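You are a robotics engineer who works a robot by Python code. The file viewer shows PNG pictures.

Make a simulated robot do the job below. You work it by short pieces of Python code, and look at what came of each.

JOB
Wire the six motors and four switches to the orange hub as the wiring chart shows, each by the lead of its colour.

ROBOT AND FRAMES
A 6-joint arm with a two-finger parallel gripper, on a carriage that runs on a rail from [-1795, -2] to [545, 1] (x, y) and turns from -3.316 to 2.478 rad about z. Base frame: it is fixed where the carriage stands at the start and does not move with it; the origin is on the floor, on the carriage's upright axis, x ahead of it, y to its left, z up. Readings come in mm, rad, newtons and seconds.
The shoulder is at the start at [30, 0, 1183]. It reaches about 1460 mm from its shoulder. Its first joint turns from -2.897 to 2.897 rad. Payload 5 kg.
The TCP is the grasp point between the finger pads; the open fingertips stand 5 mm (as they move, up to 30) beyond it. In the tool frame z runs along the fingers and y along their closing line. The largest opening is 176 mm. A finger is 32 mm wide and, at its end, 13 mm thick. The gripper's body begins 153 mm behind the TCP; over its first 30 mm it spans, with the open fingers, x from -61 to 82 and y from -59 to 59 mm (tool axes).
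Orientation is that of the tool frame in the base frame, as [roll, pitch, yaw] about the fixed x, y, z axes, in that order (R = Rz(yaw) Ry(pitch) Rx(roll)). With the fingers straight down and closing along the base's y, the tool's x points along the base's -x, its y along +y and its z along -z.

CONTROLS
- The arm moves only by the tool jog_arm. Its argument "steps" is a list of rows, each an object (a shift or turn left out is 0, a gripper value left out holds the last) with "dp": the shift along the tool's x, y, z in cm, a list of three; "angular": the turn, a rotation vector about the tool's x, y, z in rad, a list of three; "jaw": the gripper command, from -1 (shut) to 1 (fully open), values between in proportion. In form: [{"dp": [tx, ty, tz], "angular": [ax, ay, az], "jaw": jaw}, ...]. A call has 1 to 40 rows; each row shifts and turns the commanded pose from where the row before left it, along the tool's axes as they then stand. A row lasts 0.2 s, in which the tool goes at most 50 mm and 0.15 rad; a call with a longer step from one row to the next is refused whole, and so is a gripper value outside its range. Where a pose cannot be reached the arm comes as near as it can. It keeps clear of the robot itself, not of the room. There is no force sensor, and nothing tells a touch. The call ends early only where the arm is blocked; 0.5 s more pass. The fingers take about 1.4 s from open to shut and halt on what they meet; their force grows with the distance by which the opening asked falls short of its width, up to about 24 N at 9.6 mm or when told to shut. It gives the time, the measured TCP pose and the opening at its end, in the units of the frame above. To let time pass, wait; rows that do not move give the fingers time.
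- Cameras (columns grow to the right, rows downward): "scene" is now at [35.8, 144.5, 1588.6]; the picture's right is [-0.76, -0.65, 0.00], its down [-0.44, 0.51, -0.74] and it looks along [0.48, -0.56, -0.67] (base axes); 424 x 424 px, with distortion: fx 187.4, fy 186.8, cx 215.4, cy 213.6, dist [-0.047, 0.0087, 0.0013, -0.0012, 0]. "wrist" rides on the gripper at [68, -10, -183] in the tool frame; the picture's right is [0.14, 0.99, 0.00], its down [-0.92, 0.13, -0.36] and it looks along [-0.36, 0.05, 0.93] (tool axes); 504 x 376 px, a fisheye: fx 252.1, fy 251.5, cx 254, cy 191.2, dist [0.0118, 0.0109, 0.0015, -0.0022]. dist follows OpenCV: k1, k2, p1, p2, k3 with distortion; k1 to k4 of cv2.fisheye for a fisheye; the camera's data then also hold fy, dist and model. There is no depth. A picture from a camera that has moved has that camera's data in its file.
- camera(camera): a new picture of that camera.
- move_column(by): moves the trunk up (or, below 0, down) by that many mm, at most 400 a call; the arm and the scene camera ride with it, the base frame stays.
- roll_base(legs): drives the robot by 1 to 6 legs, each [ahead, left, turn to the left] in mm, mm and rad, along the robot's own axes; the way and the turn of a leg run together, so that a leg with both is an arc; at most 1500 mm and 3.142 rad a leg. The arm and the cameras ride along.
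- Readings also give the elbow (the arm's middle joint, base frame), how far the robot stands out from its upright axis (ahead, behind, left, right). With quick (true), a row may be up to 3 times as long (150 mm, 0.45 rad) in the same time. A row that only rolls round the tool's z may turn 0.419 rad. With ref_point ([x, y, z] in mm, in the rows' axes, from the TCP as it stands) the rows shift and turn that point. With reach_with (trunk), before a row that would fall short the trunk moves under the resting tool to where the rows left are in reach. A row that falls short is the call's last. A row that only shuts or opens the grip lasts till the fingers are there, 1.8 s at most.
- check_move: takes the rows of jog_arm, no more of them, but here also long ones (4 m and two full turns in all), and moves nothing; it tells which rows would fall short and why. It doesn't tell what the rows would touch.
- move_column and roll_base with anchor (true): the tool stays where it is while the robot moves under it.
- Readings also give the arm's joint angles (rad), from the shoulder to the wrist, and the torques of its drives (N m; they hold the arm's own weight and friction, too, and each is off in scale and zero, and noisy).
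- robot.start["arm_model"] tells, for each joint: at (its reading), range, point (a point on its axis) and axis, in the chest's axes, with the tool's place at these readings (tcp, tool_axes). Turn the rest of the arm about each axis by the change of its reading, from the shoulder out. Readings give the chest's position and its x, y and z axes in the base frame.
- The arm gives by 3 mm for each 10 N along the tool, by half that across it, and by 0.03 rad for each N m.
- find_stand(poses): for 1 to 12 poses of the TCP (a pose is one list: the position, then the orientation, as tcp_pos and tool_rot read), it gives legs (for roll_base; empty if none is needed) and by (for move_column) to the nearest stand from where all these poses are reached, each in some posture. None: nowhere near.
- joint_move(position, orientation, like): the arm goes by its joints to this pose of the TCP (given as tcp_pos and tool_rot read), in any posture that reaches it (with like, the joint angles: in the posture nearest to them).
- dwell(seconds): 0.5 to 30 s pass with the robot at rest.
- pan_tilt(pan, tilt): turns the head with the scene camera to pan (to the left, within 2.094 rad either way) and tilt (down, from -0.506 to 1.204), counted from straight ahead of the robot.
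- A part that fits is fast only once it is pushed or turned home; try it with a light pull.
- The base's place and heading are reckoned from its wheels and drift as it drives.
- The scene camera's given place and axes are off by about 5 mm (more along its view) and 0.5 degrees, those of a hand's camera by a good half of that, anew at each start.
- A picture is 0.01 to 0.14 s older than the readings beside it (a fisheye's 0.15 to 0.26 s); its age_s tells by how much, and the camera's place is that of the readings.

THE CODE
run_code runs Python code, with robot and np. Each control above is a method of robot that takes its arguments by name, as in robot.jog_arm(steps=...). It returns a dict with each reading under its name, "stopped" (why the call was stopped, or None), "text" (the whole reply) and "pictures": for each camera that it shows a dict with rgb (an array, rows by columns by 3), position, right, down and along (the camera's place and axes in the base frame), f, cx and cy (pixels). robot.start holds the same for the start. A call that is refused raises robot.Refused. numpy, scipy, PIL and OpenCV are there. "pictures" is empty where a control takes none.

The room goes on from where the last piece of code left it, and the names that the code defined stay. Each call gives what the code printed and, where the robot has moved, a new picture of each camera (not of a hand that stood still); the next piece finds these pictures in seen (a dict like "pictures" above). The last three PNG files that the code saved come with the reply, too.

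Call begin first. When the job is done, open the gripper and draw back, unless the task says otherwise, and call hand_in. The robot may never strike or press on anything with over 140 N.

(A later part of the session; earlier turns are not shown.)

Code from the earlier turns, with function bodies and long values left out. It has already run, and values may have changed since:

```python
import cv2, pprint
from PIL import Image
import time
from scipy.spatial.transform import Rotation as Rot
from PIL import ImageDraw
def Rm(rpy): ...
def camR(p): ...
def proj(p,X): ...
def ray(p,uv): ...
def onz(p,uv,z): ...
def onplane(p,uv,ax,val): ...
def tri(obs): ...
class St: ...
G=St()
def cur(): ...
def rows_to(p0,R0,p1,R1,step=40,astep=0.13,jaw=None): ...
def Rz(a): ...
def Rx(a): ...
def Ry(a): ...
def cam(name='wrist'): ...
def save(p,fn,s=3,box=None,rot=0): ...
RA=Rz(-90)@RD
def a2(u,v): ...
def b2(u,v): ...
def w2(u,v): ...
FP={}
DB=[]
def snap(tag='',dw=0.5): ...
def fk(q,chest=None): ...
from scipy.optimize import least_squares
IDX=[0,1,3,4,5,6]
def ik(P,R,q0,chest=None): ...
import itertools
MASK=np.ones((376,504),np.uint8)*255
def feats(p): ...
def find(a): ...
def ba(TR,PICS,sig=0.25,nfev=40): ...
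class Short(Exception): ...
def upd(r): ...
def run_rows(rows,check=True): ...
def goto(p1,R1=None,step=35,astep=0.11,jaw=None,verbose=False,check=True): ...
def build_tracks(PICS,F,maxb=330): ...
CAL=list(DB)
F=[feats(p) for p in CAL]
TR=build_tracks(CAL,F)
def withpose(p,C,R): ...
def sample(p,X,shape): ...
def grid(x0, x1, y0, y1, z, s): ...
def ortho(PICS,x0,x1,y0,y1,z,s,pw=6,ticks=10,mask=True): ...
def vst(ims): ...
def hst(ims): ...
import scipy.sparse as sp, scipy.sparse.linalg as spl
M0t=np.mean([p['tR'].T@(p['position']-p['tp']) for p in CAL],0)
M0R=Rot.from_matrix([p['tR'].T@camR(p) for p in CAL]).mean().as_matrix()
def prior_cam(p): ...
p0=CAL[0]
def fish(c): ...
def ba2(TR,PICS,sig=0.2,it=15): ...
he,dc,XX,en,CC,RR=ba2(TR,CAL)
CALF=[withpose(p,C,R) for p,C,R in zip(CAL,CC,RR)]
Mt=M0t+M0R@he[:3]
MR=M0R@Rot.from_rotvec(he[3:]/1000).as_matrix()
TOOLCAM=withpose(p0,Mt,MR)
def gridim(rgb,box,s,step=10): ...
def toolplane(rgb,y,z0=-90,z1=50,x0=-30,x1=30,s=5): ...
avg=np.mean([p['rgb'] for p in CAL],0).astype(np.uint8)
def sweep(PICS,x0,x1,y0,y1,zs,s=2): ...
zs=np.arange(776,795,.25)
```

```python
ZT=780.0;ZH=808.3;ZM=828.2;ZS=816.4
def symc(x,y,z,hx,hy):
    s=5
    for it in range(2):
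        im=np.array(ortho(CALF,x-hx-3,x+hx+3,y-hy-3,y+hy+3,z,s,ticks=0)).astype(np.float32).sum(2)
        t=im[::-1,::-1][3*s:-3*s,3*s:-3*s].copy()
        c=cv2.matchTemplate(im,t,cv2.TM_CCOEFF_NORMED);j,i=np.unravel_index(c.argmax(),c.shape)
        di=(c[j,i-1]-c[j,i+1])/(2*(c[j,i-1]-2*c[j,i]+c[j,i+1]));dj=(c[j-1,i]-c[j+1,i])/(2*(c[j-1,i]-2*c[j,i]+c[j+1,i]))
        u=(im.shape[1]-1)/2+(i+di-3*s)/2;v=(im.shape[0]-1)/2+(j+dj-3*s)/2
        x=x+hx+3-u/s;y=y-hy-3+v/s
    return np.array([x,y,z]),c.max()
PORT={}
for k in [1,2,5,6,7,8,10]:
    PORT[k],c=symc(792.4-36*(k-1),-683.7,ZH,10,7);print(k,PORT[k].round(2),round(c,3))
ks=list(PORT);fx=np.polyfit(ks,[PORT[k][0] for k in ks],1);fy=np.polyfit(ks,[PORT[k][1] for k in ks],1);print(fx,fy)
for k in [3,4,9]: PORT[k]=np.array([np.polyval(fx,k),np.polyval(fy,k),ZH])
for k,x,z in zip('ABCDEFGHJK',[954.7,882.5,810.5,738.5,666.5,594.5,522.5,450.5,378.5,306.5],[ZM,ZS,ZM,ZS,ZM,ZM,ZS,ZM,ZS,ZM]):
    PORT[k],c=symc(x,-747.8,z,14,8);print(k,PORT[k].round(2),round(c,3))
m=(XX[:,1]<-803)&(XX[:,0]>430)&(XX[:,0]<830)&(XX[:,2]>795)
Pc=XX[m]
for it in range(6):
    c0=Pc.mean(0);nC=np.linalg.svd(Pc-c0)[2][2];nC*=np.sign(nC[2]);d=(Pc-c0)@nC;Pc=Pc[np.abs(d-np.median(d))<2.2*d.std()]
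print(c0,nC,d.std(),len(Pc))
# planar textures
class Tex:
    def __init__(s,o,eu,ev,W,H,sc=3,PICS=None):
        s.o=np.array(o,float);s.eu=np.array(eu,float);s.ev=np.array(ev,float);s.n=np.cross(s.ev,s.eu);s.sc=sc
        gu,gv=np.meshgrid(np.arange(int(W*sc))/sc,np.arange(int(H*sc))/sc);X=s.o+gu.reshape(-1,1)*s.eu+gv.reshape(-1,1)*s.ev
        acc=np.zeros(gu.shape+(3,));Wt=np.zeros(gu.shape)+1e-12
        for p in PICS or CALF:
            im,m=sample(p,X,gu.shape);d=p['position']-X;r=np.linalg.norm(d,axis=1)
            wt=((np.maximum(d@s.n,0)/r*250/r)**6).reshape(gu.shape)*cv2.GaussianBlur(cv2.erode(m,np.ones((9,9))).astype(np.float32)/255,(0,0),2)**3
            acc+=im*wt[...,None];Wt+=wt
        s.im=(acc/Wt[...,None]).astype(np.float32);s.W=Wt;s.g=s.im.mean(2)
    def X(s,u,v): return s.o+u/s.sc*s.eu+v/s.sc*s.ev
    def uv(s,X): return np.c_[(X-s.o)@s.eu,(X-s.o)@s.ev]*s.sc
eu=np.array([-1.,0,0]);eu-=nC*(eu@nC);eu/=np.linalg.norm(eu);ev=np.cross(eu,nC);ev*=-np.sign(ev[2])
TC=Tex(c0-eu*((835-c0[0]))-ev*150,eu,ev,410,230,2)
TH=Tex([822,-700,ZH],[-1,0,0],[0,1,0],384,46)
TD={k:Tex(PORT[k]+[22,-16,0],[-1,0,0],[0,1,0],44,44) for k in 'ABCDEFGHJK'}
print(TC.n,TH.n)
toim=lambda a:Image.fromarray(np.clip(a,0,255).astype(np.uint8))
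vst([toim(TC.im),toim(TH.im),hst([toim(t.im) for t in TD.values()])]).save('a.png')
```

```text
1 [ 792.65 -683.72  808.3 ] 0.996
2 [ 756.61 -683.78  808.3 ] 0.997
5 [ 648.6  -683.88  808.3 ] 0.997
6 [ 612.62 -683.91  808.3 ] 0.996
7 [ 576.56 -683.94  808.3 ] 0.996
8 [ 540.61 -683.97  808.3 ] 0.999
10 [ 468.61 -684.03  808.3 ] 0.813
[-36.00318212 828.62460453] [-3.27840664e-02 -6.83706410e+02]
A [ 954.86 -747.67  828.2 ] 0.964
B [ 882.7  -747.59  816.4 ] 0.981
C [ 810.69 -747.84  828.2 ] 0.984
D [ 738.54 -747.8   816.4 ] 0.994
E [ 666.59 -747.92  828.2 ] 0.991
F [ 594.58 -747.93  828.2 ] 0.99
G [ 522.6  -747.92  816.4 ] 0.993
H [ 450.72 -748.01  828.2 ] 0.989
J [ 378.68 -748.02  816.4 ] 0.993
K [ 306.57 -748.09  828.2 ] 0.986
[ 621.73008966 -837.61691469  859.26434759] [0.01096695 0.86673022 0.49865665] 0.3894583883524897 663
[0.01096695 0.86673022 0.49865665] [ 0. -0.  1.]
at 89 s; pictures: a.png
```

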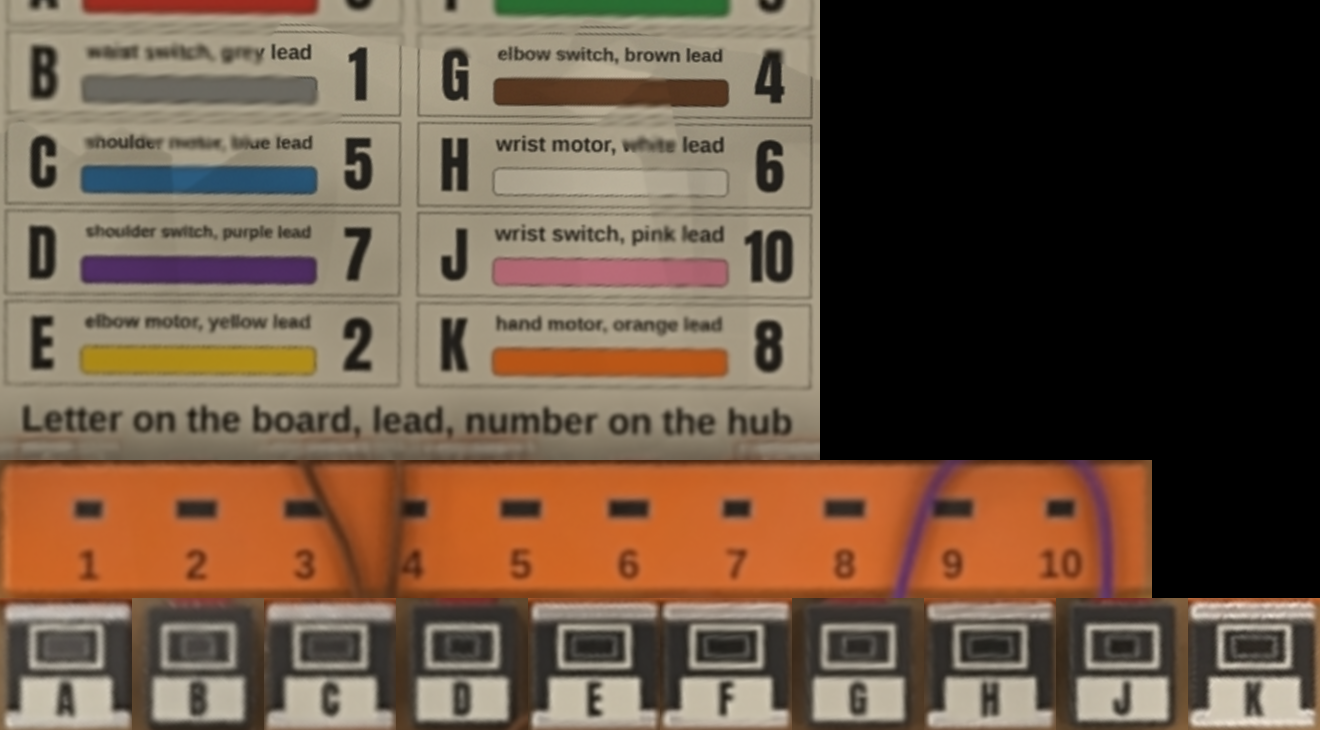

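```python
LM=[]
def addlm(T,u,v,hu,hv,name):
    u=int(round(u));v=int(round(v));a=int(hu*T.sc);b=int(hv*T.sc)
    t=cv2.GaussianBlur(T.g,(0,0),0.3*T.sc)[v-b:v+b+1,u-a:u+a+1]
    if t.shape==(2*b+1,2*a+1): LM.append(dict(T=T,X=T.X(u,v),a=a,b=b,t=t.copy(),name=name))
for v in (73,163,254,345):
    for u in (43,358,455,769): addlm(TC,u,v+(5 if u>400 else 0),13,17,'c')
    for u in (88,310,498,722): addlm(TC,u,v+16+(2 if u>400 else 0),10,10,'cb')
for u in range(50,800,72): addlm(TC,u,420,17,9,'ct')
for k in range(1,11):
    u,v=TH.uv(PORT[k][None])[0]
    if k not in(3,4,9): addlm(TH,u,v,10,6,'p%d'%k)
    addlm(TH,u,v+19*3,8 if k==10 else (4 if k==4 else 5.5),6.5,'n%d'%k)
for k,T in TD.items():
    u,v=T.uv(PORT[k][None])[0]
    addlm(T,u,v,14,8.5,'f'+k); addlm(T,u,v+15.5*3,16,7.5,'l'+k)
def raw_cam(p):
    C,R=prior_cam(p);return withpose(p,C+R@he[:3],R@Rot.from_rotvec(he[3:]/1000).as_matrix())
def peak(c):
    j,i=np.unravel_index(c.argmax(),c.shape)
    if min(i,j)<1 or j>=c.shape[0]-1 or i>=c.shape[1]-1: return None
    g=np.array([c[j,i+1]-c[j,i-1],c[j+1,i]-c[j-1,i]])/2
    H=np.array([[c[j,i+1]+c[j,i-1]-2*c[j,i],0],[0,c[j+1,i]+c[j-1,i]-2*c[j,i]]]);H[0,1]=H[1,0]=(c[j+1,i+1]+c[j-1,i-1]-c[j+1,i-1]-c[j-1,i+1])/4
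    if np.linalg.det(H)<=0: return None
    d=-np.linalg.solve(H,g)
    if np.abs(d).max()>1.5: return None
    return i+d[0],j+d[1],c[j,i]
def locate(p,verbose=False):
    q0=raw_cam(p);q=q0;g=p['rgb'].astype(np.float32).mean(2);C0=q0['position'];R0=camR(q0)
    for it in range(2):
        obs=[]
        for L in LM:
            T=L['T'];d=q['position']-L['X'];r=np.linalg.norm(d)
            if r>480 or d@T.n/r<0.28: continue
            c=proj(q,L['X'])[0]
            if not(15<c[0]<489 and 10<c[1]<305) or np.hypot(c[0]-254,c[1]-191)>255: continue
            mg=int((4 if it==0 else 2)*T.sc)
            gu,gv=np.meshgrid(np.arange(-L['a']-mg,L['a']+mg+1)/T.sc,np.arange(-L['b']-mg,L['b']+mg+1)/T.sc)
            uv=proj(q,L['X']+gu.reshape(-1,1)*T.eu+gv.reshape(-1,1)*T.ev).astype(np.float32)
            im=cv2.remap(g,uv[:,0].reshape(gu.shape),uv[:,1].reshape(gu.shape),cv2.INTER_CUBIC)
            pk=peak(cv2.matchTemplate(im,L['t'],cv2.TM_CCOEFF_NORMED))
            if pk is None or pk[2]<0.8: continue
            obs.append((L['X'],proj(q,L['X']+(pk[0]-mg)/T.sc*T.eu+(pk[1]-mg)/T.sc*T.ev)[0],L['name'],pk[2]))
        if not obs: break
        X=np.array([o[0] for o in obs]);U=np.array([o[1] for o in obs]);sg=np.array([0.12 if o[3]>0.9 else 0.2 for o in obs])
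        def mk(x): return withpose(p,C0+R0@x[:3],R0@Rot.from_rotvec(x[3:]/1000).as_matrix())
        x=np.zeros(6)
        for sc_ in (6,3,1.5,1.5):
            e=np.linalg.norm(proj(mk(x),X)-U,axis=1)/sg;wt=1/np.sqrt(1+(e/sc_)**2)/sg
            s=least_squares(lambda x:np.r_[((proj(mk(x),X)-U)*wt[:,None]).ravel(),x/[.5,.5,.5,1.2,1.2,1.2]],x);x=s.x
        q=mk(x);q['res']=np.median(np.linalg.norm(proj(q,X)-U,axis=1));q['dx']=x;q['cov']=np.linalg.inv(s.jac.T@s.jac)
    q['n']=len(obs);q['obs']=obs
    q['TR']=camR(q)@MR.T;q['TP']=q['position']-q['TR']@Mt
    if verbose: print('loc n',q['n'],'res',np.round(q.get('res',-1),2),'dx',np.round(q.get('dx',0),1),'TP',q['TP'].round(2))
    return q
t0=time.time()
for i in (2,7,11,12,13,15,19):
    q=locate(CAL[i],True);print('   vs BA',(q['position']-CALF[i]['position']).round(2),(proj(q,PORT[5])-proj(CALF[i],PORT[5])).round(2))
print(time.time()-t0)
ALPHA=58
def RP(yaw=0,al=ALPHA): return Rz(yaw)@Rx(al)@RA
def RI(al=ALPHA): return Rx(al-90)@RA
for P,R,q0 in [([576,-670,880],RI(),[1.1,.7,0,2.1,0,-.4,0]),([792,-670,880],RI(),[1.1,.7,0,2.1,1,-.4,0]),([955,-735,880],RI(),[.8,.7,0,2.1,1.2,-.4,-.7]),([306,-735,880],RI(),[1.5,.7,0,2.1,0,-.4,0]),([468,-670,900],RI(),[1.5,.7,0,2.1,0,-.4,0]),([985,-450,810],RP(),[1,.9,0,1.5,.4,1.2,.3]),([300,-500,810],RP(),[1,.9,0,1.5,.4,1.2,.3])]:
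    print(P,ik(np.array(P),R,q0)[0].round(2))
```

```text
loc n 33 res 0.06 dx [-0.1  0.5  0.4 -1.4  2.   0.6] TP [ 749.74 -600.73  921.3 ]
   vs BA [-0.03 -0.03 -0.18] [[-0.04 -0.02]]
loc n 46 res 0.07 dx [ 0.1 -0.7  0.5 -0.2  0.2 -0.3] TP [ 489.59 -673.12  915.75]
   vs BA [-0.    0.17 -0.15] [[ 0.06 -0.  ]]
loc n 37 res 0.08 dx [-0.1  0.2 -0.3  0.8  0.6  0.1] TP [ 891.49 -653.12  929.65]
   vs BA [-0.25  0.01  0.14] [[ 0.03 -0.01]]
loc n 62 res 0.08 dx [-0.  -0.3  0.3 -1.6 -0.8  0.5] TP [ 741.03 -654.65  928.75]
   vs BA [-0.02 -0.03 -0.17] [[-0.03 -0.02]]
loc n 69 res 0.09 dx [ 0.6 -0.1  0.2  0.   0.6 -0.2] TP [ 619.77 -655.34  930.2 ]
   vs BA [-0.29 -0.05 -0.43] [[0.1 0. ]]
loc n 58 res 0.08 dx [-0.1 -0.7 -0.  -1.4  1.   0.7] TP [ 514.8  -657.24  935.85]
   vs BA [-0.    0.04 -0.66] [[0.11 0.03]]
loc n 49 res 0.1 dx [-0.4  0.4 -0.1  0.6  0.3 -0.2] TP [ 649.28 -720.81  900.89]
   vs BA [ 0.09 -0.45 -0.08] [[-0.03  0.01]]
3.573005437850952
[576, -670, 880] [ 1.08  0.75  0.    2.31  0.57 -0.49 -0.09]
[792, -670, 880] [ 0.8   0.81  0.    2.02  1.3  -0.39 -0.59]
[955, -735, 880] [ 0.71  0.94  0.    1.6   2.01 -0.46 -1.28]
[306, -735, 880] [ 1.58  0.75  0.    2.31 -0.01 -0.48  0.  ]
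[468, -670, 900] [ 1.26  0.7   0.    2.4   0.33 -0.52 -0.03]
[985, -450, 810] [0.83 1.32 0.   1.06 0.61 1.61 0.48]
[300, -500, 810] [ 1.58  1.12  0.    1.73 -0.01  1.3  -0.  ]
at 89 s; pictures: none, as the robot has not moved
```

```python
def ikb(P,R,sign):
    P=np.asarray(P,float);best=None
    az=np.arctan2(-P[1],P[0]-310)
    for q5 in (0,1.2,-1.2,2.2):
        q,e=ik(P,R,[az,.8,0,1.9,q5,.6*sign,-q5*0.7])
        if e<1e-4 and q[5]*sign>0 and abs(q[4])<2.8 and abs(q[6])<2.95 and q[3]>0.1:
            if best is None or abs(q[4])+abs(q[6])<abs(best[4])+abs(best[6]): best=q
    if best is None: raise Short('no ik')
    return best
def wpath(P1,R1,sign,step=25,astep=0.08,dry=False):
    P1=np.asarray(P1,float)
    q0=ik(G.p,G.R,G.last['joint angles'])[0];q1=ikb(P1,R1,sign)
    n=int(max(2,np.ceil(np.linalg.norm(P1-G.p)/step),np.ceil(np.abs(q1-q0)[4:].max()/astep)))
    poses=[];q=q0.copy()
    for i in range(1,n+1):
        s=i/n;q[4:]=q0[4:]+(q1[4:]-q0[4:])*s;P=G.p+(P1-G.p)*s
        def f(x):
            q[[0,1,3]]=x;return fk(q)[0]-P
        q[[0,1,3]]=least_squares(f,q[[0,1,3]]).x
        poses.append((P,fk(q)[1] if i<n else R1))
    rows=[];pp,RR_=G.p,G.R
    for P,R in poses: rows+=rows_to(pp,RR_,P,R,45,0.145);pp,RR_=P,R
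    if dry:
        print(q0.round(2),q1.round(2),len(rows));print(robot.check_move(steps=rows[:40])['text']);return
    r=run_rows(rows);G.p=P1.copy();G.R=R1.copy()
    if np.abs(np.array(r['joint angles'])-q1).max()>0.1: print('POSTURE differs',r['joint angles'],q1.round(2))
    return r
def jaw(wmm,wait=0):
    j=float(np.clip(wmm/88-1,-1,1));r=upd(robot.jog_arm(steps=[{'jaw':j}]+[{}]*wait));G.jaw=j;return r['width']
print(jaw(24))
goto([576,-520,930],RP(0,30),verbose=True)
wpath([576,-620,920],RI(),-1,dry=True)
r=wpath([576,-620,920],RI(),-1); print(r['text'])
p=snap();q=locate(p,True);print(np.round(Rot.from_matrix(q['TR']@G.R.T).as_rotvec(),4))
```

```text
23.6
at [ 576.4 -520.5  929.2] err [ 0.4 -0.5 -0.8] [-0.002 -0.004 -0.004] w 23.6 q [1.206, 0.768, 0.0, 1.908, 0.227, 0.969, 0.192]
[1.2  0.77 0.   1.91 0.22 0.97 0.2 ] [ 1.03  0.66  0.    2.4   0.62 -0.49 -0.09] 19
every row is in reach
time_s: 97.7
tcp_pos: [576.7, -622.5, 920.7]
tool_rot: [3.14, 0.554, 1.567]
width: 23.6
joint angles: [1.035, 0.661, 0.0, 2.395, 0.62, -0.482, -0.091]
joint torques: [-4.48, -61.35, 2.25, -6.71, 1.0, -2.18, 0.2]
elbow: [533.6, -372.5, 1670.0]
joints allow a turn about the tool's z of: [2.967, -2.793]
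trunk travel left (down, up): [-150.0, 200.0]
robot x, y, heading: [278.6, 1.4, -0.006]
stands out: [494.0, 2306.0, 344.0, 651.0]
chest position: [281.3, -0.2, 1182.9]
chest axes: [[1.0, 0.0001, 0.0001], [-0.0001, 1.0, 0.0002], [-0.0001, -0.0002, 1.0]]
head pan, tilt: [-0.864, 0.738]
loc n 36 res 0.08 dx [-0.4 -0.8  0.3  0.4 -0.4  0.3] TP [ 576.87 -621.4   919.95]
[ 0.0033 -0.002  -0.0034]
at 98 s; pictures: scene, wrist
```

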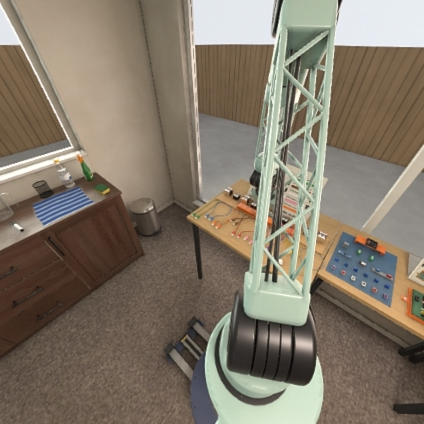

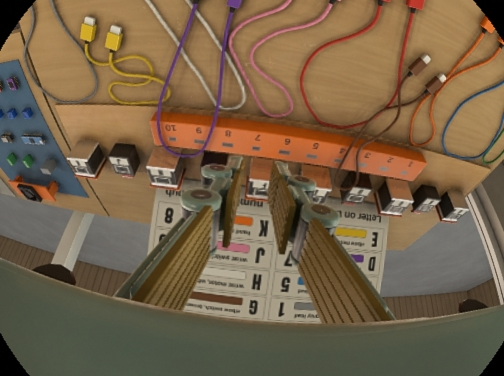

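```python
goto([576,-660,880])
def where(dw=0.5):
    p=snap(dw=dw);q=locate(p);q['er']=Rot.from_matrix(q['TR']@G.R.T).as_rotvec();return q
TIP=np.array([-10,0,45.])
for d in [(0,0,0),(0,0,0),(0,-.5,0),(0,-.5,0),(0,.5,0),(0,.5,0),(.5,0,0),(-.5,0,0),(0,0,-1),(0,0,-1),(0,0,-2),(0,0,-2),(0,0,2),(0,0,-5)]:
    if any(d): goto(G.p+d)
    q=where();print(d,(q['TP']+q['TR']@TIP-G.p-G.R@TIP).round(2),(q['er']*1000).round(1),q['n'],G.last['joint torques'])
```

```text
(0, 0, 0) [ 0.13 -1.51  0.62] [ 3.5 -1.8 -3.4] 42 [-2.17, -67.08, 2.45, -6.7, 0.81, -2.2, 0.27]
(0, 0, 0) [ 0.17 -1.48  0.66] [ 3.1 -2.  -3.7] 42 [-2.86, -66.56, 0.72, -5.8, 1.3, -2.2, 0.09]
(0, -0.5, 0) [ 0.16 -1.01  0.66] [ 3.  -2.  -3.8] 42 [-2.4, -66.3, 1.96, -5.65, 1.07, -2.02, 0.05]
(0, -0.5, 0) [ 0.66 -1.27 -0.34] [ 3.7 -1.8 -3.6] 43 [-3.61, -66.21, 1.86, -6.39, 0.92, -1.95, 0.16]
(0, 0.5, 0) [ 0.11 -0.85 -0.29] [ 3.2 -1.8 -3.9] 42 [-2.92, -66.66, 2.65, -7.93, 1.02, -2.07, 0.02]
(0, 0.5, 0) [ 0.07 -1.32 -0.31] [ 3.3 -1.8 -3.9] 42 [-2.67, -66.21, 2.49, -6.43, 0.98, -2.15, 0.02]
(0.5, 0, 0) [-0.43 -1.35 -0.3 ] [ 3.3 -1.8 -3.9] 42 [-2.48, -64.97, 1.99, -6.41, 1.19, -2.13, 0.26]
(-0.5, 0, 0) [ 0.07 -1.34 -0.31] [ 3.3 -1.8 -3.9] 42 [-2.59, -65.5, 2.48, -7.21, 0.94, -2.2, 0.2]
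(0, 0, -1) [ 0.06 -1.34  0.69] [ 3.3 -1.8 -4. ] 42 [-2.78, -65.19, 3.0, -5.77, 1.07, -2.02, 0.23]
(0, 0, -1) [ 0.04 -1.18  0.32] [ 3.2 -1.6 -4. ] 43 [-2.3, -66.83, 2.15, -5.43, 1.12, -1.91, 0.09]
(0, 0, -2) [-0.01 -1.23  0.24] [ 2.9 -1.9 -4. ] 43 [-1.81, -66.56, 1.89, -6.45, 0.92, -2.0, 0.15]
(0, 0, -2) [-0.03 -1.22  0.27] [ 3.2 -2.  -4.1] 41 [-2.01, -66.8, 1.76, -6.32, 1.33, -2.12, -0.11]
(0, 0, 2) [-0.02 -1.12  0.25] [ 3.1 -1.7 -4.1] 43 [-2.71, -67.24, 1.68, -7.03, 0.97, -2.27, 0.11]
(0, 0, -5) [ 0.54 -1.81  0.19] [ 3.1 -1.9 -4. ] 40 [-3.4, -65.77, 1.89, -6.38, 1.12, -2.09, 0.33]
at 111 s; pictures: scene, wrist
```

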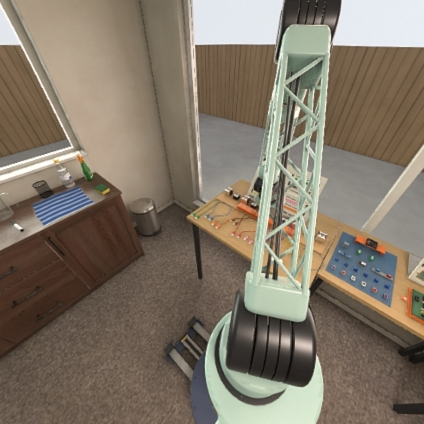

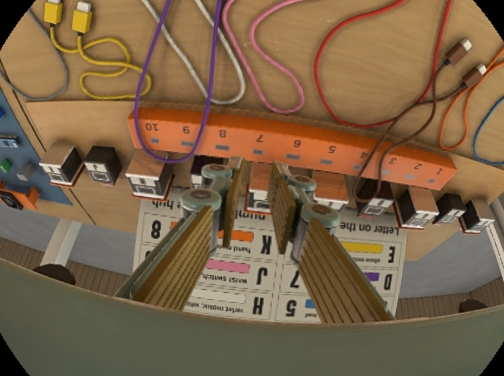

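```python
base=None
for p in DB[-14:]:
    q=locate(p);qa=ik(q['TP'],q['TR'],p['q'])[0];qc=ik(p['cp'],p['cR'],p['q'])[0]
    if base is None: base=(qa,qc)
    print(((qc-base[1])*1000)[IDX].round(1),((qa-base[0])*1000)[IDX].round(1),(np.array(p['q'])*1000)[IDX])
```

```text
[0. 0. 0. 0. 0. 0.] [0. 0. 0. 0. 0. 0.] [1072.  745. 2320.  571. -489.  -75.]
[ 0. -0. -0.  0.  0. -0.] [-0.2  0.1  0.3 -0.3 -0.7  0.9] [1070.  745. 2320.  569. -489.  -75.]
[ 0.4  0.1 -0.9  0.3  0.7 -0.9] [-0.2  0.1  0.2 -0.1 -0.8  0.8] [1070.  745. 2320.  569. -489.  -75.]
[ 0.9  0.3 -1.9  0.6  1.4 -1.7] [-0.2  2.  -2.2  0.6  0.3 -0.2] [1072.  747. 2318.  567. -489.  -75.]
[ 0.4  0.1 -0.9  0.3  0.7 -0.9] [-0.4  1.7  0.3 -1.  -2.   2.2] [1070.  747. 2321.  567. -490.  -73.]
[ 0. -0.  0.  0.  0. -0.] [-0.3  1.7  0.3 -1.1 -2.   2.3] [1070.  747. 2321.  567. -490.  -73.]
[-0.8  0.1 -0.5  1.3  0.3 -0.6] [-0.3  1.7  0.3 -1.2 -2.   2.3] [1070.  747. 2321.  567. -490.  -73.]
[ 0. -0.  0.  0.  0. -0.] [-0.3  1.7  0.3 -1.1 -2.   2.3] [1070.  747. 2321.  567. -490.  -73.]
[ 0.   1.8 -0.1 -1.7 -1.5  1.9] [-0.3  1.7  0.3 -1.2 -2.   2.4] [1070.  747. 2321.  567. -490.  -73.]
[ 0.   3.6 -0.2 -3.4 -2.9  3.9] [-0.5  4.2  0.5 -3.1 -4.3  4.8] [1070.  750. 2321.  565. -494.  -70.]
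[ 0.   7.3 -0.4 -6.7 -5.9  7.6] [-0.4  8.1  0.6 -7.6 -7.9  9.9] [1070.  754. 2321.  562. -496.  -66.]
[  0.   10.9  -0.6 -10.   -8.8  11.4] [ -0.2  11.5   0.2 -11.  -10.3  13.5] [1070.  757. 2320.  559. -499.  -63.]
[ 0.   7.3 -0.4 -6.7 -5.9  7.6] [-0.5  8.   0.6 -7.2 -7.7  9.4] [1070.  754. 2321.  562. -496.  -66.]
[  0.   16.4  -0.9 -14.8 -13.2  16.9] [ -0.6  17.4  -1.7 -14.3 -13.7  17.7] [1070.  763. 2318.  555. -503.  -58.]
at 111 s; pictures: none, as the robot has not moved
```

```python
goto([576,-620,920]); wpath([560,-520,900],RP(0,20),1)
jaw(176)
goto([535,-520,850],RP(0,20)); pA=snap()
goto([535,-530,850],RP(0,58)); pB=snap()
def woodmask(rgb):
    f=rgb.astype(np.float32)+1;r=f[...,0]/f[...,1];b=f[...,2]/f[...,1]
    r=cv2.GaussianBlur(r,(0,0),.7);b=cv2.GaussianBlur(b,(0,0),.7)
    return r,b
r_,b_=woodmask(pB['rgb']);print(r_[200:220,300:320].mean(),b_[200:220,300:320].mean(),r_[200:220,300:320].std())
def hp(rgb):
    g=np.log(rgb.astype(np.float32).mean(2)+5);return cv2.GaussianBlur(g,(0,0),.8)-cv2.GaussianBlur(g,(0,0),4)
toim(128+hp(pB['rgb'])*2500).resize((1008,752)).save('a.png')
```

```text
1.3422508 0.6630333 0.08030608
at 121 s; pictures: scene, wrist, a.png
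```

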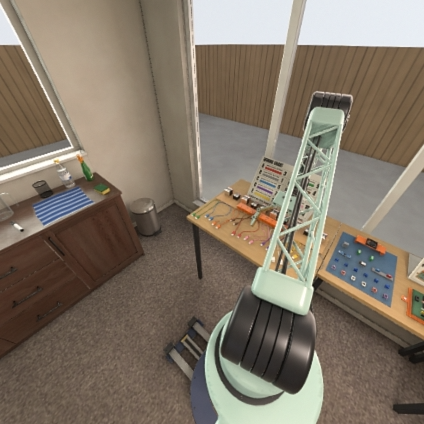

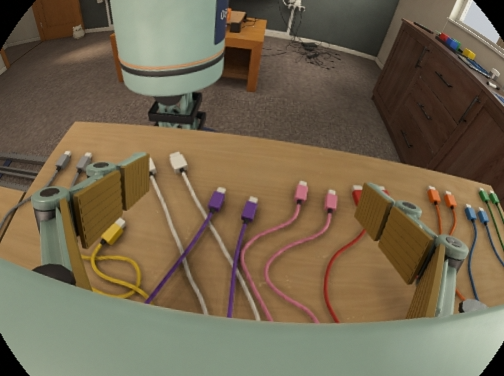

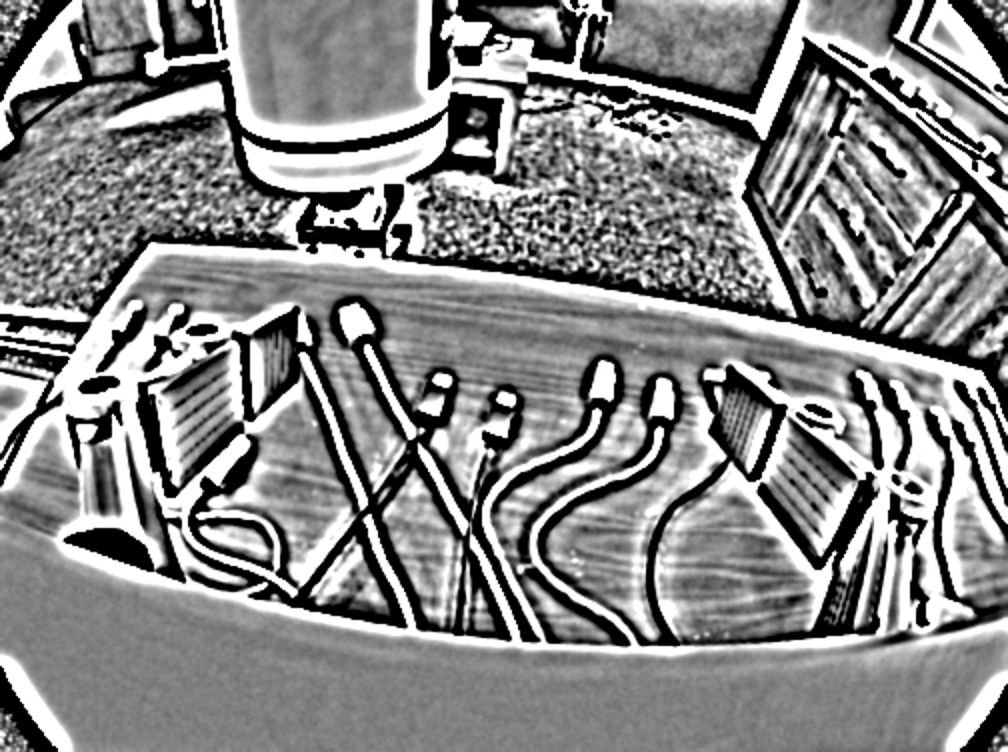

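```python
DIM={'w':dict(W=16,T=8,L=20,w=12.5,t=5,l=8),'n':dict(W=12,T=8,L=20,w=8.3,t=5,l=8)}
SS=8
def boxfaces(x,a0,a1,n,ch=0):
    V=np.array([[sx*x,a,sn*n] for a in (a0,a1) for sx,sn in((-1,-1),(1,-1),(1,1),(-1,1))],float)
    return [(V[[0,1,2,3]],(0,-1,0)),(V[[4,5,6,7]],(0,1,0)),(V[[0,1,5,4]],(0,0,-1)),(V[[3,2,6,7]],(0,0,1)),(V[[0,3,7,4]],(-1,0,0)),(V[[1,2,6,5]],(1,0,0))]
def plug_polys(q,P,R,D):
    c=R.T@(q['position']-P);parts=[]
    ang=np.arange(12)*np.pi/6
    def cyl(r,a0,a1,lab):
        V=np.array([[r*np.cos(t),a,r*np.sin(t)] for a in(a0,a1) for t in ang]);uv=proj(q,P+V@R.T)
        return [(lab,uv[cv2.convexHull(uv.astype(np.float32),returnPoints=False)[:,0]])]
    def bx(fs,l0): return [(l0+i,proj(q,P+V@R.T)) for i,(V,n) in enumerate(fs) if (c-V[0])@np.array(n)>0]
    blade=bx(boxfaces(D['w']/2,0,D['l'],D['t']/2),7);body=bx(boxfaces(D['W']/2,-D['L'],0,D['T']/2),1)
    rel=cyl(D.get('r',2.5),-D['L']-D.get('rl',6),-D['L'],13);cab=cyl(1.8,-D['L']-14,-D['L']-D.get('rl',6),14)
    if c[1]>0: return cab+rel+body+blade
    if c[1]<-D['L']: return blade+body+rel+cab
    return cab+rel+blade+body
def cover(polys,box,sig,nl=15):
    x0,y0,x1,y1=box;lab=np.zeros(((y1-y0)*SS,(x1-x0)*SS),np.uint8)
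    for l,uv in polys:
        u=(uv-[x0,y0]+.5)*SS-.5
        c=u.mean(0);u=u-0.5*(u-c)/np.maximum(np.abs(u-c).max(1,keepdims=True),1e-6)
        cv2.fillConvexPoly(lab,np.round(u*16).astype(np.int32),int(l),shift=4)
    out={}
    for l in set(l for l,_ in polys):
        a=cv2.resize((lab==l).astype(np.float32),(x1-x0,y1-y0),interpolation=cv2.INTER_AREA)
        out[l]=cv2.GaussianBlur(a,(0,0),sig)
    return out
class PV:
    "one view of a plug; extra(q) gives polygons to be ignored"
    def __init__(s,q,P,R,D,margin=3,ignore=None,amin=None):
        s.q=q;am=-D['L']-7 if amin is None else amin
        V=np.array([[sx*D['W']/2,a,sn*D['T']/2] for a in(am,D['l']) for sx in(-1,1) for sn in(-1,1)]);uv=proj(q,P+V@R.T)
        lo=np.floor(uv.min(0)-margin-3).astype(int);hi=np.ceil(uv.max(0)+margin+4).astype(int);s.box=(lo[0],lo[1],hi[0],hi[1])
        s.ok=lo.min()>=0 and hi[0]<504 and hi[1]<376
        if not s.ok:return
        m=np.zeros((hi[1]-lo[1],hi[0]-lo[0]),np.uint8);cv2.fillConvexPoly(m,cv2.convexHull(np.round(uv-lo).astype(np.int32)),1)
        m=cv2.dilate(m,cv2.getStructuringElement(cv2.MORPH_ELLIPSE,(2*margin+1,)*2))>0
        if ignore is not None: m&=~ignore[lo[1]:hi[1],lo[0]:hi[0]]
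        s.m=m;s.im=q['rgb'][lo[1]:hi[1],lo[0]:hi[0]].astype(np.float32);s.y=s.im[m]
        gy,gx=np.nonzero(m);s.gx=(gx-gx.mean())/10;s.gy=(gy-gy.mean())/10
    def res(s,P,R,D,sig=0.7,q=None):
        cv_=cover(plug_polys(q or s.q,P,R,D),s.box,sig);tot=sum(cv_.values());bg=(1-tot)[s.m];sh=cv2.GaussianBlur(tot,(0,0),3)[s.m]
        cols=[bg,bg*s.gx,bg*s.gy,bg*sh,bg*sh*s.gx,bg*sh*s.gy]
        grp={}
        for l,a in cv_.items(): grp.setdefault(0 if l<7 else 1 if l<13 else l,[]).append(a[s.m])
        reg=[.02]*6
        for k,v in grp.items():
            cols.append(sum(v));reg.append(1e-3)
            if len(v)>1: cols+=v;reg+=[0.5]*len(v)
        A=np.array(cols).T;co=np.linalg.solve(A.T@A+np.diag(reg),A.T@s.y);s.fit=A@co
        return (s.fit-s.y).ravel()
    def show(s,P,R,D,z=8):
        im=Image.fromarray(s.im.astype(np.uint8)).resize((s.im.shape[1]*z,s.im.shape[0]*z),Image.BICUBIC);dr=ImageDraw.Draw(im)
        for l,uv in plug_polys(s.q,P,R,D):
            if l<14:
                u=(uv-s.box[:2]+.5)*z;dr.line([tuple(a) for a in u]+[tuple(u[0])],fill='cyan')
        f=s.im.copy();f[s.m]=s.fit
        return hst([Image.fromarray(s.im.astype(np.uint8)).resize(im.size,Image.BICUBIC),im,toim(f).resize(im.size,Image.BICUBIC)])
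def gn(f,x,h,it=12):
    x=np.array(x,float);h=np.array(h,float);r=f(x)
    for k in range(it):
        J=np.array([(f(x+np.eye(len(x))[i]*h[i])-f(x-np.eye(len(x))[i]*h[i]))/2 for i in range(len(x))]).T
        d=-np.linalg.solve(J.T@J+1e-3*np.eye(len(x)),J.T@r);d/=max(1,np.abs(d).max()/6)
        for a in (1.5,1,.5,.25):
            r2=f(x+a*d*h)
            if r2@r2<r@r: x=x+a*d*h;r=r2;break
        else:break
        if np.abs(a*d).max()<0.05:break
    gn.sd=np.sqrt(np.diag(np.linalg.pinv(J.T@J))*(r@r)/len(r))*h
    return x,np.sqrt((r@r)/len(r))
t0=time.time();outs=[]
for ty,P0,yaw in [('w',(702.8,-458.3,784),7),('w',(880,-462.5,784),-2),('n',(594,-469.5,784),-9),('n',(320.5,-465.5,784),0)]:
    D=DIM[ty];P0=np.array(P0);Vs=[]
    for q in CALF:
        if np.linalg.norm(q['position']-P0)<360:
            v=PV(q,P0,Rz(yaw),D)
            if v.ok and MASK[v.box[1]:v.box[3],v.box[0]:v.box[2]].min()>0:Vs.append(v)
    Vs=sorted(Vs,key=lambda v:np.linalg.norm(v.q['position']-P0))[:7]
    def mk(x): return x[:3],Rz(x[3]),dict(W=x[4],T=x[5],L=x[6],w=x[7],t=x[8],l=x[9],r=x[11],rl=x[12]),x[10]
    x,e=gn(lambda x:np.concatenate([v.res(*mk(x)) for v in Vs]),[*P0,yaw,D['W'],D['T'],D['L'],D['w'],D['t'],D['l'],.7,2.5,6],[.2,.2,.2,1,.3,.3,.3,.3,.3,.3,.05,.2,.3])
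    print(ty,len(Vs),x.round(2),round(e,2),time.time()-t0)
    Vs[0].res(*mk(x));outs.append(Vs[0].show(*mk(x)[:3],z=5))
vst(outs).save('a.png')
```

```text
w 4 [ 7.0286e+02 -4.5872e+02  7.8437e+02  8.1800e+00  1.5680e+01  9.7000e+00
  1.9730e+01  1.2350e+01  5.0500e+00  8.1500e+00  6.0000e-01  2.3500e+00
  5.8300e+00] 5.95 1.9144771099090576
w 4 [ 8.8142e+02 -4.6322e+02  7.8404e+02 -3.6300e+00  1.5920e+01  8.0500e+00
  2.0000e+01  1.2450e+01  4.8000e+00  7.9100e+00  7.1000e-01  1.9900e+00
  5.8600e+00] 6.85 4.576301097869873
n 4 [ 5.9378e+02 -4.6990e+02  7.8513e+02 -1.1000e+01  1.2630e+01  7.2700e+00
  1.9910e+01  8.5600e+00  3.4200e+00  8.1900e+00  6.5000e-01  1.8900e+00
  5.7400e+00] 6.41 6.289021730422974
n 2 [ 3.208e+02 -4.661e+02  7.846e+02  1.890e+00  1.187e+01  9.510e+00
  2.020e+01  8.320e+00  4.980e+00  7.640e+00  5.600e-01  2.560e+00
  5.650e+00] 5.97 7.240041255950928
at 121 s; pictures: a.png
```

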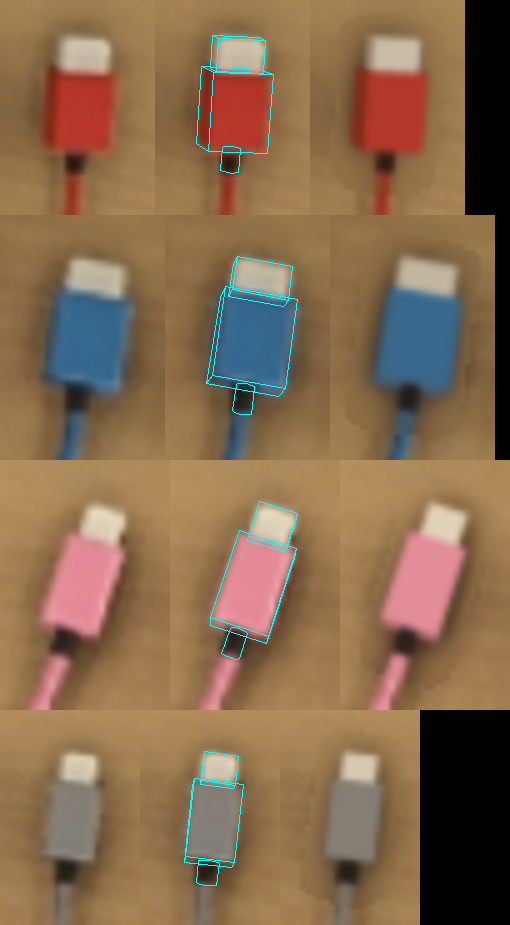

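```python
DIM={'w':dict(W=16,T=8.4,L=20,w=12.4,t=4.8,l=8,r=2.3,rl=5.8),'n':dict(W=12,T=8.4,L=20,w=8.4,t=4.8,l=8,r=2.3,rl=5.8)}
ZP=784.2;ZTIP=29.5;P1T=np.array([-16,0,ZTIP]);P2T=np.array([16,0,ZTIP])
def fingermask(wd,dil=1):
    m=np.zeros((376,504),np.uint8)
    if wd>100: return MASK==0
    for s_ in(-1,1):
        for z0,z1,th,xx_ in((-20,ZTIP,13,16),(-90,-8,26,19)):
            V=np.array([[x,s_*y,z] for x in(-xx_,xx_) for y in(wd/2,wd/2+th) for z in(z0,z1)])
            cv2.fillConvexPoly(m,cv2.convexHull(np.round(proj(TOOLCAM,V)*16).astype(np.int32)),1,shift=4)
    if dil:m=cv2.dilate(m,np.ones((2*dil+1,)*2,np.uint8))
    return m>0
def rawq(p):
    q=raw_cam(p);q['TR']=camR(q)@MR.T;q['TP']=q['position']-q['TR']@Mt;return q
def fit_table(q,P0,yaw,ty,z=ZP,search=0,show=None):
    D=DIM[ty];P0=np.array([P0[0],P0[1],z],float);ig=fingermask(q['w'])
    for it in range(3):
        v=PV(q,P0,Rz(yaw),D,margin=(6 if it==0 else 3),ignore=ig)
        x,e=gn(lambda x:v.res(np.array([x[0],x[1],z]),Rz(x[2]),D,sig=(1.3 if it==0 else .65)),[P0[0],P0[1],yaw],[.6,.6,3] if it==0 else [.2,.2,1])
        P0=np.array([x[0],x[1],z]);yaw=x[2]
    v.res(P0,Rz(yaw),D);fit_table.im=v.show(P0,Rz(yaw),D,z=6)
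    return P0,yaw,e
def grasp_pose(P,yaw,a1=-15.5,clear=0.8,al=ALPHA):
    R=RP(yaw,al);c=np.array([P[0],P[1],ZT+clear])+Rz(yaw)@[0,a1,0];return c-R@P1T,R
for p in (pA,pB): print(fit_table(rawq(p),(537,-501),-9,'n'))
P,yaw,e=fit_table(rawq(pA),(537,-501),-9,'n');ims=[fit_table.im]
gp,gR=grasp_pose(P,yaw);print(gp)
print(jaw(22))
goto(gp+[0,0,30],gR);goto(gp+[0,0,10],gR,step=10)
p=snap();q=rawq(p);print(q['TP']-G.p);print(fit_table(q,P,yaw,'n'));ims.append(fit_table.im)
vst(ims).save('a.png')
def zoom(p,fn=None,s=7,box=(205,135,315,235)):
    im=Image.fromarray(p['rgb']).crop(box);im=im.resize((im.width*s,im.height*s),Image.BICUBIC).rotate(180)
    if fn: im.save(fn)
    return im
zoom(p,'b.png')
```

```text
(array([ 536.82065112, -501.29792908,  784.2       ]), np.float64(-10.632103941597846), np.float64(5.370809755667157))
(array([ 538.33122733, -502.1351369 ,  784.2       ]), np.float64(-10.232164869044945), np.float64(6.491189933009821))
[ 530.90944238 -532.78660306  810.00138783]
22.0
[ 1.33428565 -0.42236156 -0.84272603]
(array([ 537.59831908, -501.32619896,  784.2       ]), np.float64(-10.922070867754558), np.float64(6.9548257356156045))
at 125 s; pictures: scene, wrist, a.png, b.png
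```

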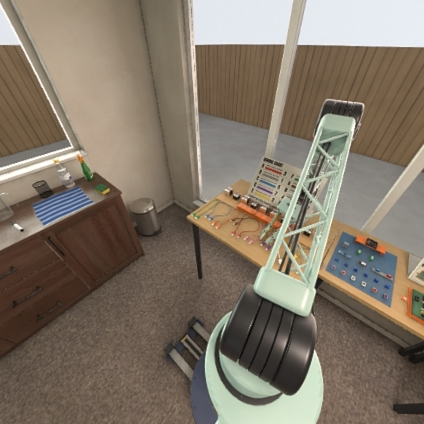

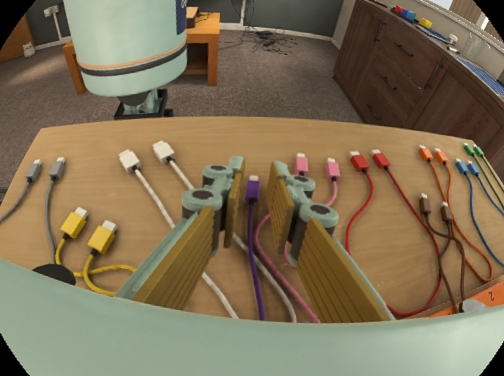

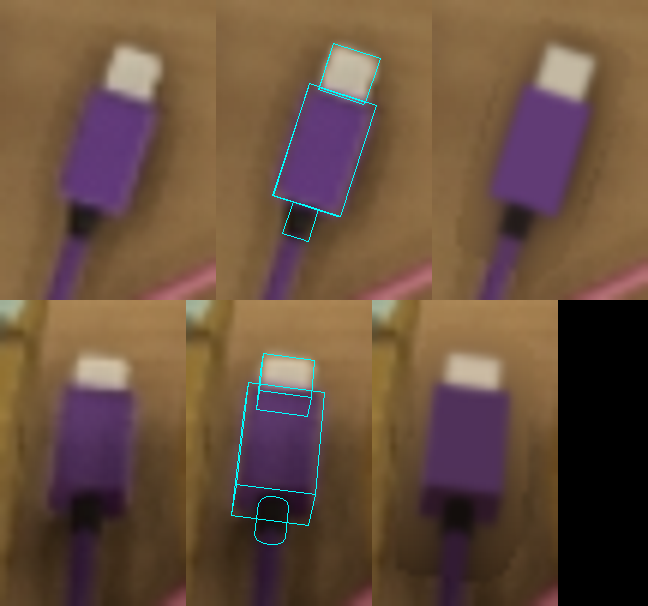

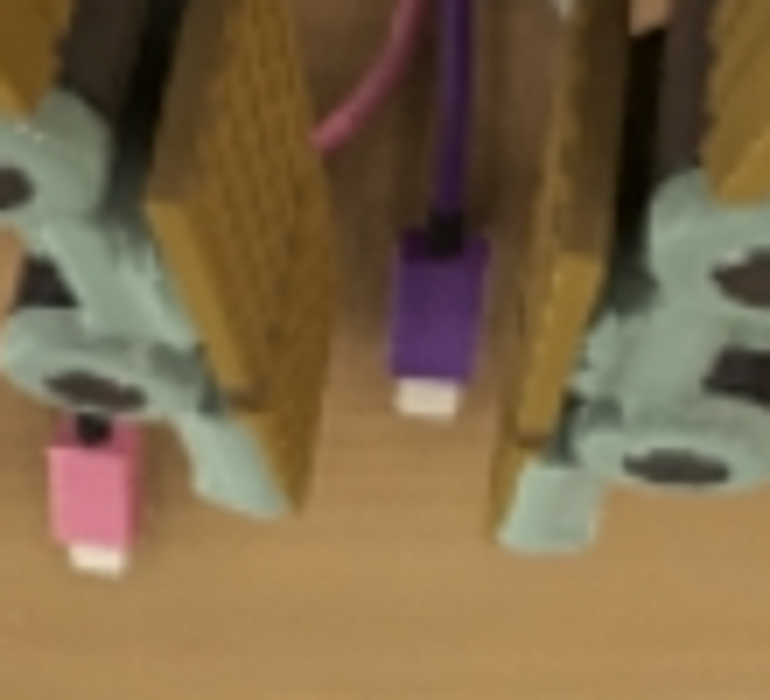

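```python
def cmdq(p):
    q=withpose(p,p['cp']+p['cR']@Mt,p['cR']@MR);return q
for dz in (4,2,1,0,-1,-2):
    goto(gp+[0,0,dz],gR,step=3);p=snap();q=rawq(p)
    Pc,yc,e=fit_table(cmdq(p),P,yaw,'n')
    print(dz,'P1z',(q['TP']+q['TR']@P1T)[2].round(2),'err',(q['TP']-G.p).round(1),'plug in cmd frame',Pc.round(2),G.last['joint torques'])
goto(gp+[0,0,4],gR,step=3)
```

```text
4 P1z 783.87 err [ 1.8 -1.2 -0.9] plug in cmd frame [ 536.28 -500.37  784.2 ] [-1.77, -87.38, 2.38, -7.41, 1.43, 4.43, 0.35]
2 P1z 783.28 err [ 1.7 -1.2  0.5] plug in cmd frame [ 536.22 -500.25  784.2 ] [-2.11, -87.84, 0.72, -8.14, 1.43, 4.48, 0.3]
1 P1z 780.72 err [ 2.1 -1.3 -1. ] plug in cmd frame [ 536.23 -500.41  784.2 ] [-2.24, -86.87, 2.42, -7.28, 1.36, 4.52, 0.13]
0 P1z 780.86 err [ 1.1 -1.5  0.1] plug in cmd frame [ 536.29 -500.33  784.2 ] [-2.13, -86.58, 3.3, -8.44, 1.47, 4.43, 0.2]
-1 P1z 780.91 err [ 1.2 -1.5  1.1] plug in cmd frame [ 536.07 -501.18  784.2 ] [-1.83, -87.1, 2.03, -8.63, 1.59, 4.5, 0.26]
-2 P1z 780.15 err [ 0.8 -0.8  1.4] plug in cmd frame [ 536.1  -501.16  784.2 ] [-3.35, -86.03, 1.53, -7.57, 1.41, 3.83, 0.19]
at 131 s; pictures: scene, wrist
```

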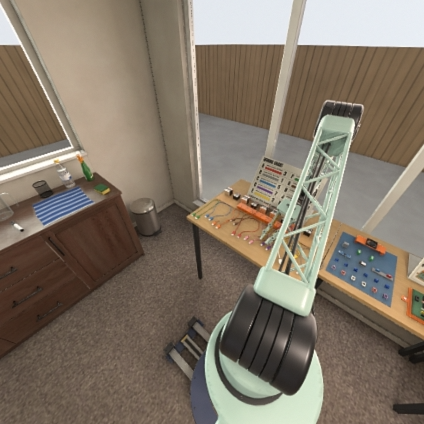

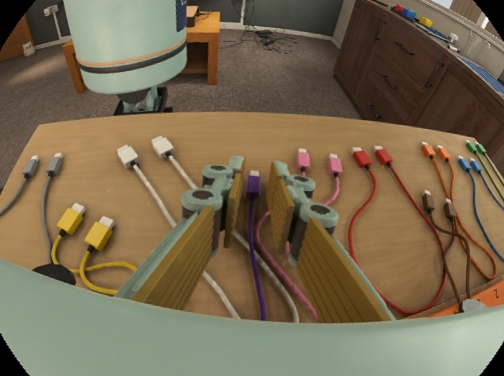

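```python
gp,gR=grasp_pose(np.array([536.25,-500.35]),yaw,clear=0.3)
goto(gp,gR,step=3);p1=snap();print(G.last['joint torques'])
print(fit_table(cmdq(p1),P,yaw,'n'))
print(jaw(0,2));p2=snap();print(G.last['width'],G.last['joint torques'],rawq(p2)['TP']-G.p)
print(fit_table(cmdq(p2),P,yaw,'n'));im2=fit_table.im
goto(G.p+[0,0,30],step=10);p3=snap();print(G.last['width'],G.last['joint torques'])
b=(230,150,285,215)
vst([hst([zoom(p,s=8,box=b) for p in(p1,p2,p3)]),im2]).save('a.png')
```

```text
[-2.07, -87.63, 3.03, -7.91, 1.28, 4.3, 0.22]
(array([ 536.50909842, -500.81637134,  784.2       ]), np.float64(-10.337017064877518), np.float64(7.6889632173017715))
12.0
12.0 [-3.36, -86.49, 1.22, -8.32, 1.48, 4.42, 0.06] [ 0.87693672 -1.54388859 -0.10828497]
(array([ 536.38880629, -500.83837124,  784.2       ]), np.float64(-9.693209420564518), np.float64(7.471379108356435))
12.0 [-2.39, -86.47, 2.78, -9.05, 1.45, 4.5, 0.16]
at 136 s; pictures: scene, wrist, a.png
```

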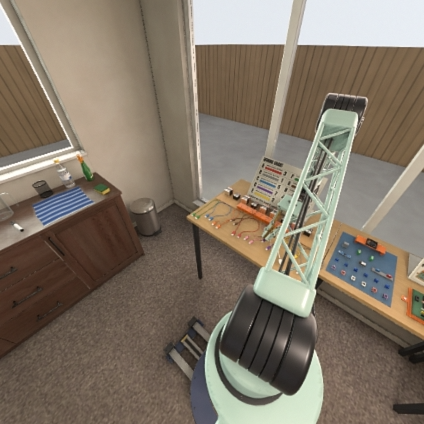

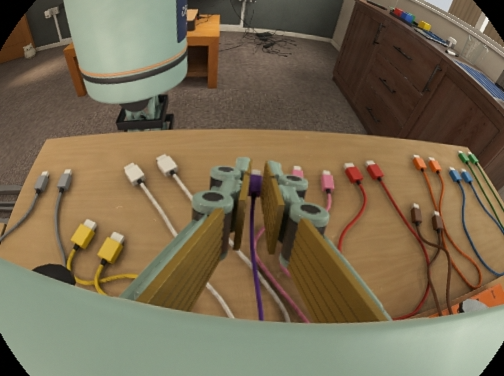

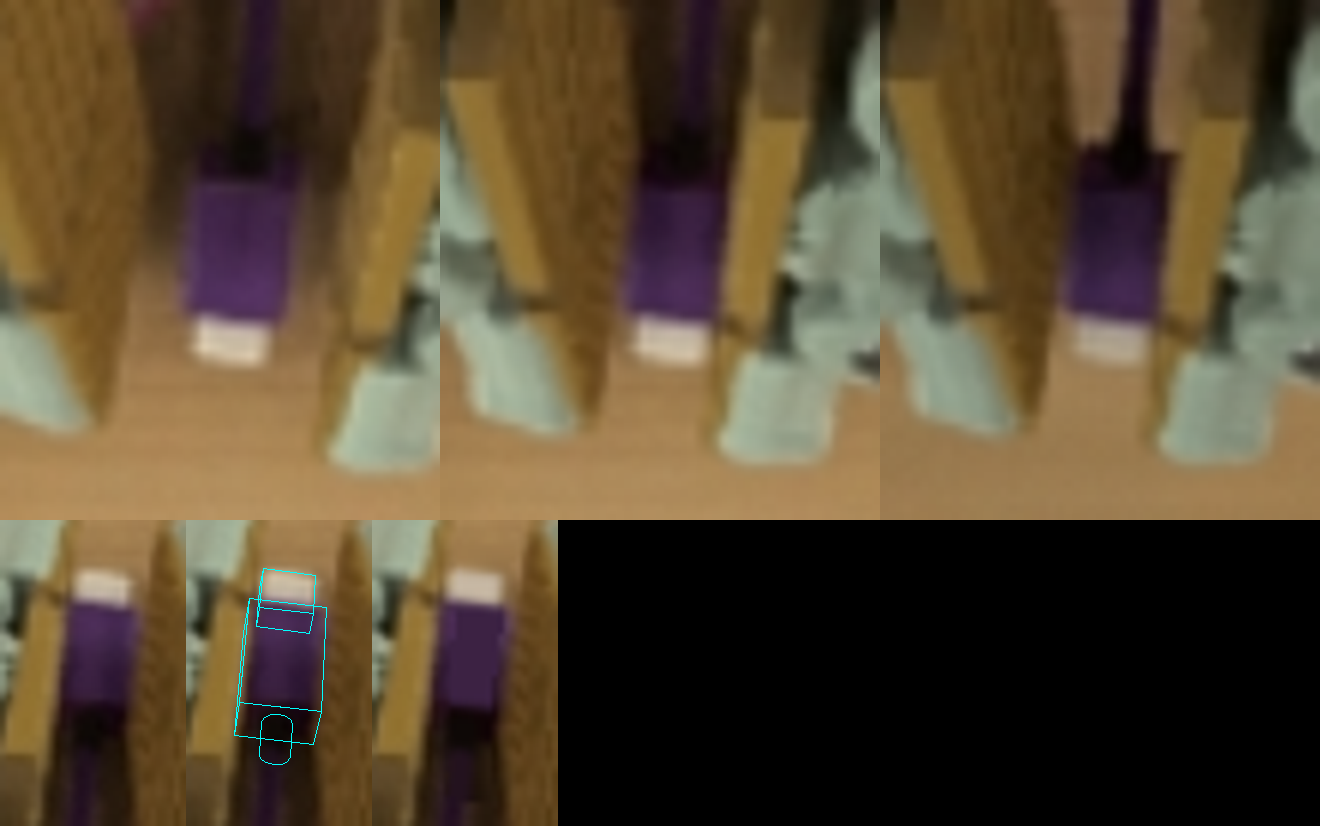

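```python
def inhand(p,ty,clear=0.6,al=ALPHA):
    R=RP(0,al);TP=np.array([0,0,ZT+clear])-R@P1T
    q=withpose(p,TP+R@Mt,R@MR);D=DIM[ty];ig=fingermask(p['w'],0);P0=np.array([0,15.5,ZP])
    for it in range(2):
        v=PV(q,P0,np.eye(3),D,margin=4-it,ignore=ig)
        x,e=gn(lambda x:v.res(np.array([x[0],x[1],ZP]),np.eye(3),D,sig=(1.1,.65)[it]),P0[:2],[.25,.25]);P0=np.array([x[0],x[1],ZP])
    v.res(P0,np.eye(3),D);inhand.im=v.show(P0,np.eye(3),D,z=6)
    return dict(P=R.T@(P0-TP),R=R.T,ty=ty,a=P0[1],x=P0[0],e=e,al=al)
for p in (p1,p2,p3): h=inhand(p,'n');print(h['P'].round(2),round(h['a'],2),round(h['x'],2),round(h['e'],1))
G.h=inhand(p2,'n')
def tip_target(X,al=None):
    R=RI(al or G.h['al']);t=G.h['P']+G.h['R']@[0,8,0];return np.asarray(X)-R@t,R
goto([540,-420,930],RP(0,40),step=20)
pa=snap()
wpath([576,-500,960],RI(),-1,step=15)
pb=snap()
T,R=tip_target(PORT[7]+[0,0,30]);print(T)
goto(T+[0,20,50],R,step=15);goto(T,R,step=15)
pc=snap()
hst([Image.fromarray(p['rgb']).rotate(180) for p in(pa,pb)]).save('a.png');save(pc,'b.png',2.5,None,180)
```

```text
[-4.81  0.34 40.61] 15.35 0.34 7.8
[-4.86  0.17 40.54] 15.27 0.17 8.0
[-4.79  0.09 40.65] 15.4 0.09 9.5
Traceback (most recent call last):
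  File "code26", line 16, in <module>
    wpath([576,-500,960],RI(),-1,step=15)
    ~~~~~^^^^^^^^^^^^^^^^^^^^^^^^^^^^^^^^
  File "code18", line 26, in wpath
    r=run_rows(rows);G.p=P1.copy();G.R=R1.copy()
  File "code11", line 14, in run_rows
    if 'row' in str(c.get('would fall short')) and not str(c.get('would fall short')).startswith('no'): raise Short(c['text'])
                                                                                                        ^^^^^^^^^^^^^^^^^^^^^^
Short: would fall short: row 19 (row 19: joint 3 at its end (1 is at the shoulder); short by 3.0 mm and 0.07 rad; the last pose is in reach with the trunk moved by -100.0 mm; with reach_with the robot looks for a place from which the rows are in reach)
at 138 s; pictures: scene, wrist
```

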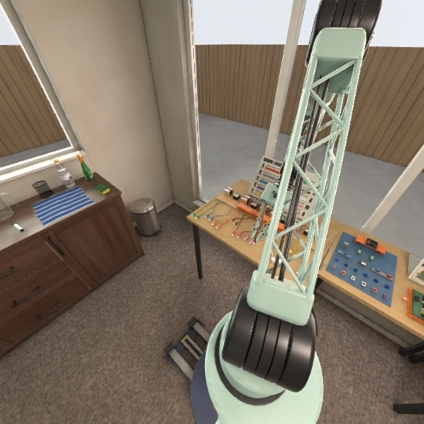

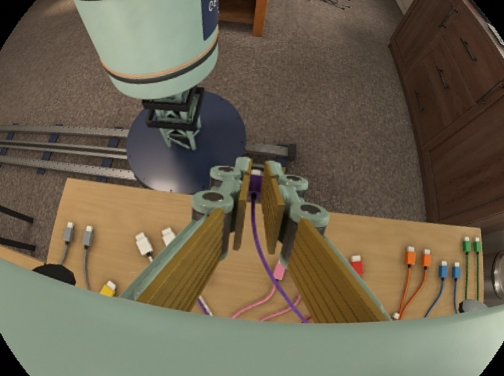

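```python
wpath([576,-580,970],RI(),-1,step=15)
pb=snap()
T,R=tip_target(PORT[7]+[0,0,30]);print(T)
goto(T+[0,20,40],R,step=15);goto(T,R,step=15)
pc=snap()
hst([Image.fromarray(p['rgb']).rotate(180) for p in(pa,pb)]).save('a.png');save(pc,'b.png',2.5,None,180)
```

```text
[ 576.38858666 -658.33546774  878.10735217]
at 146 s; pictures: scene, wrist, a.png, b.png
```

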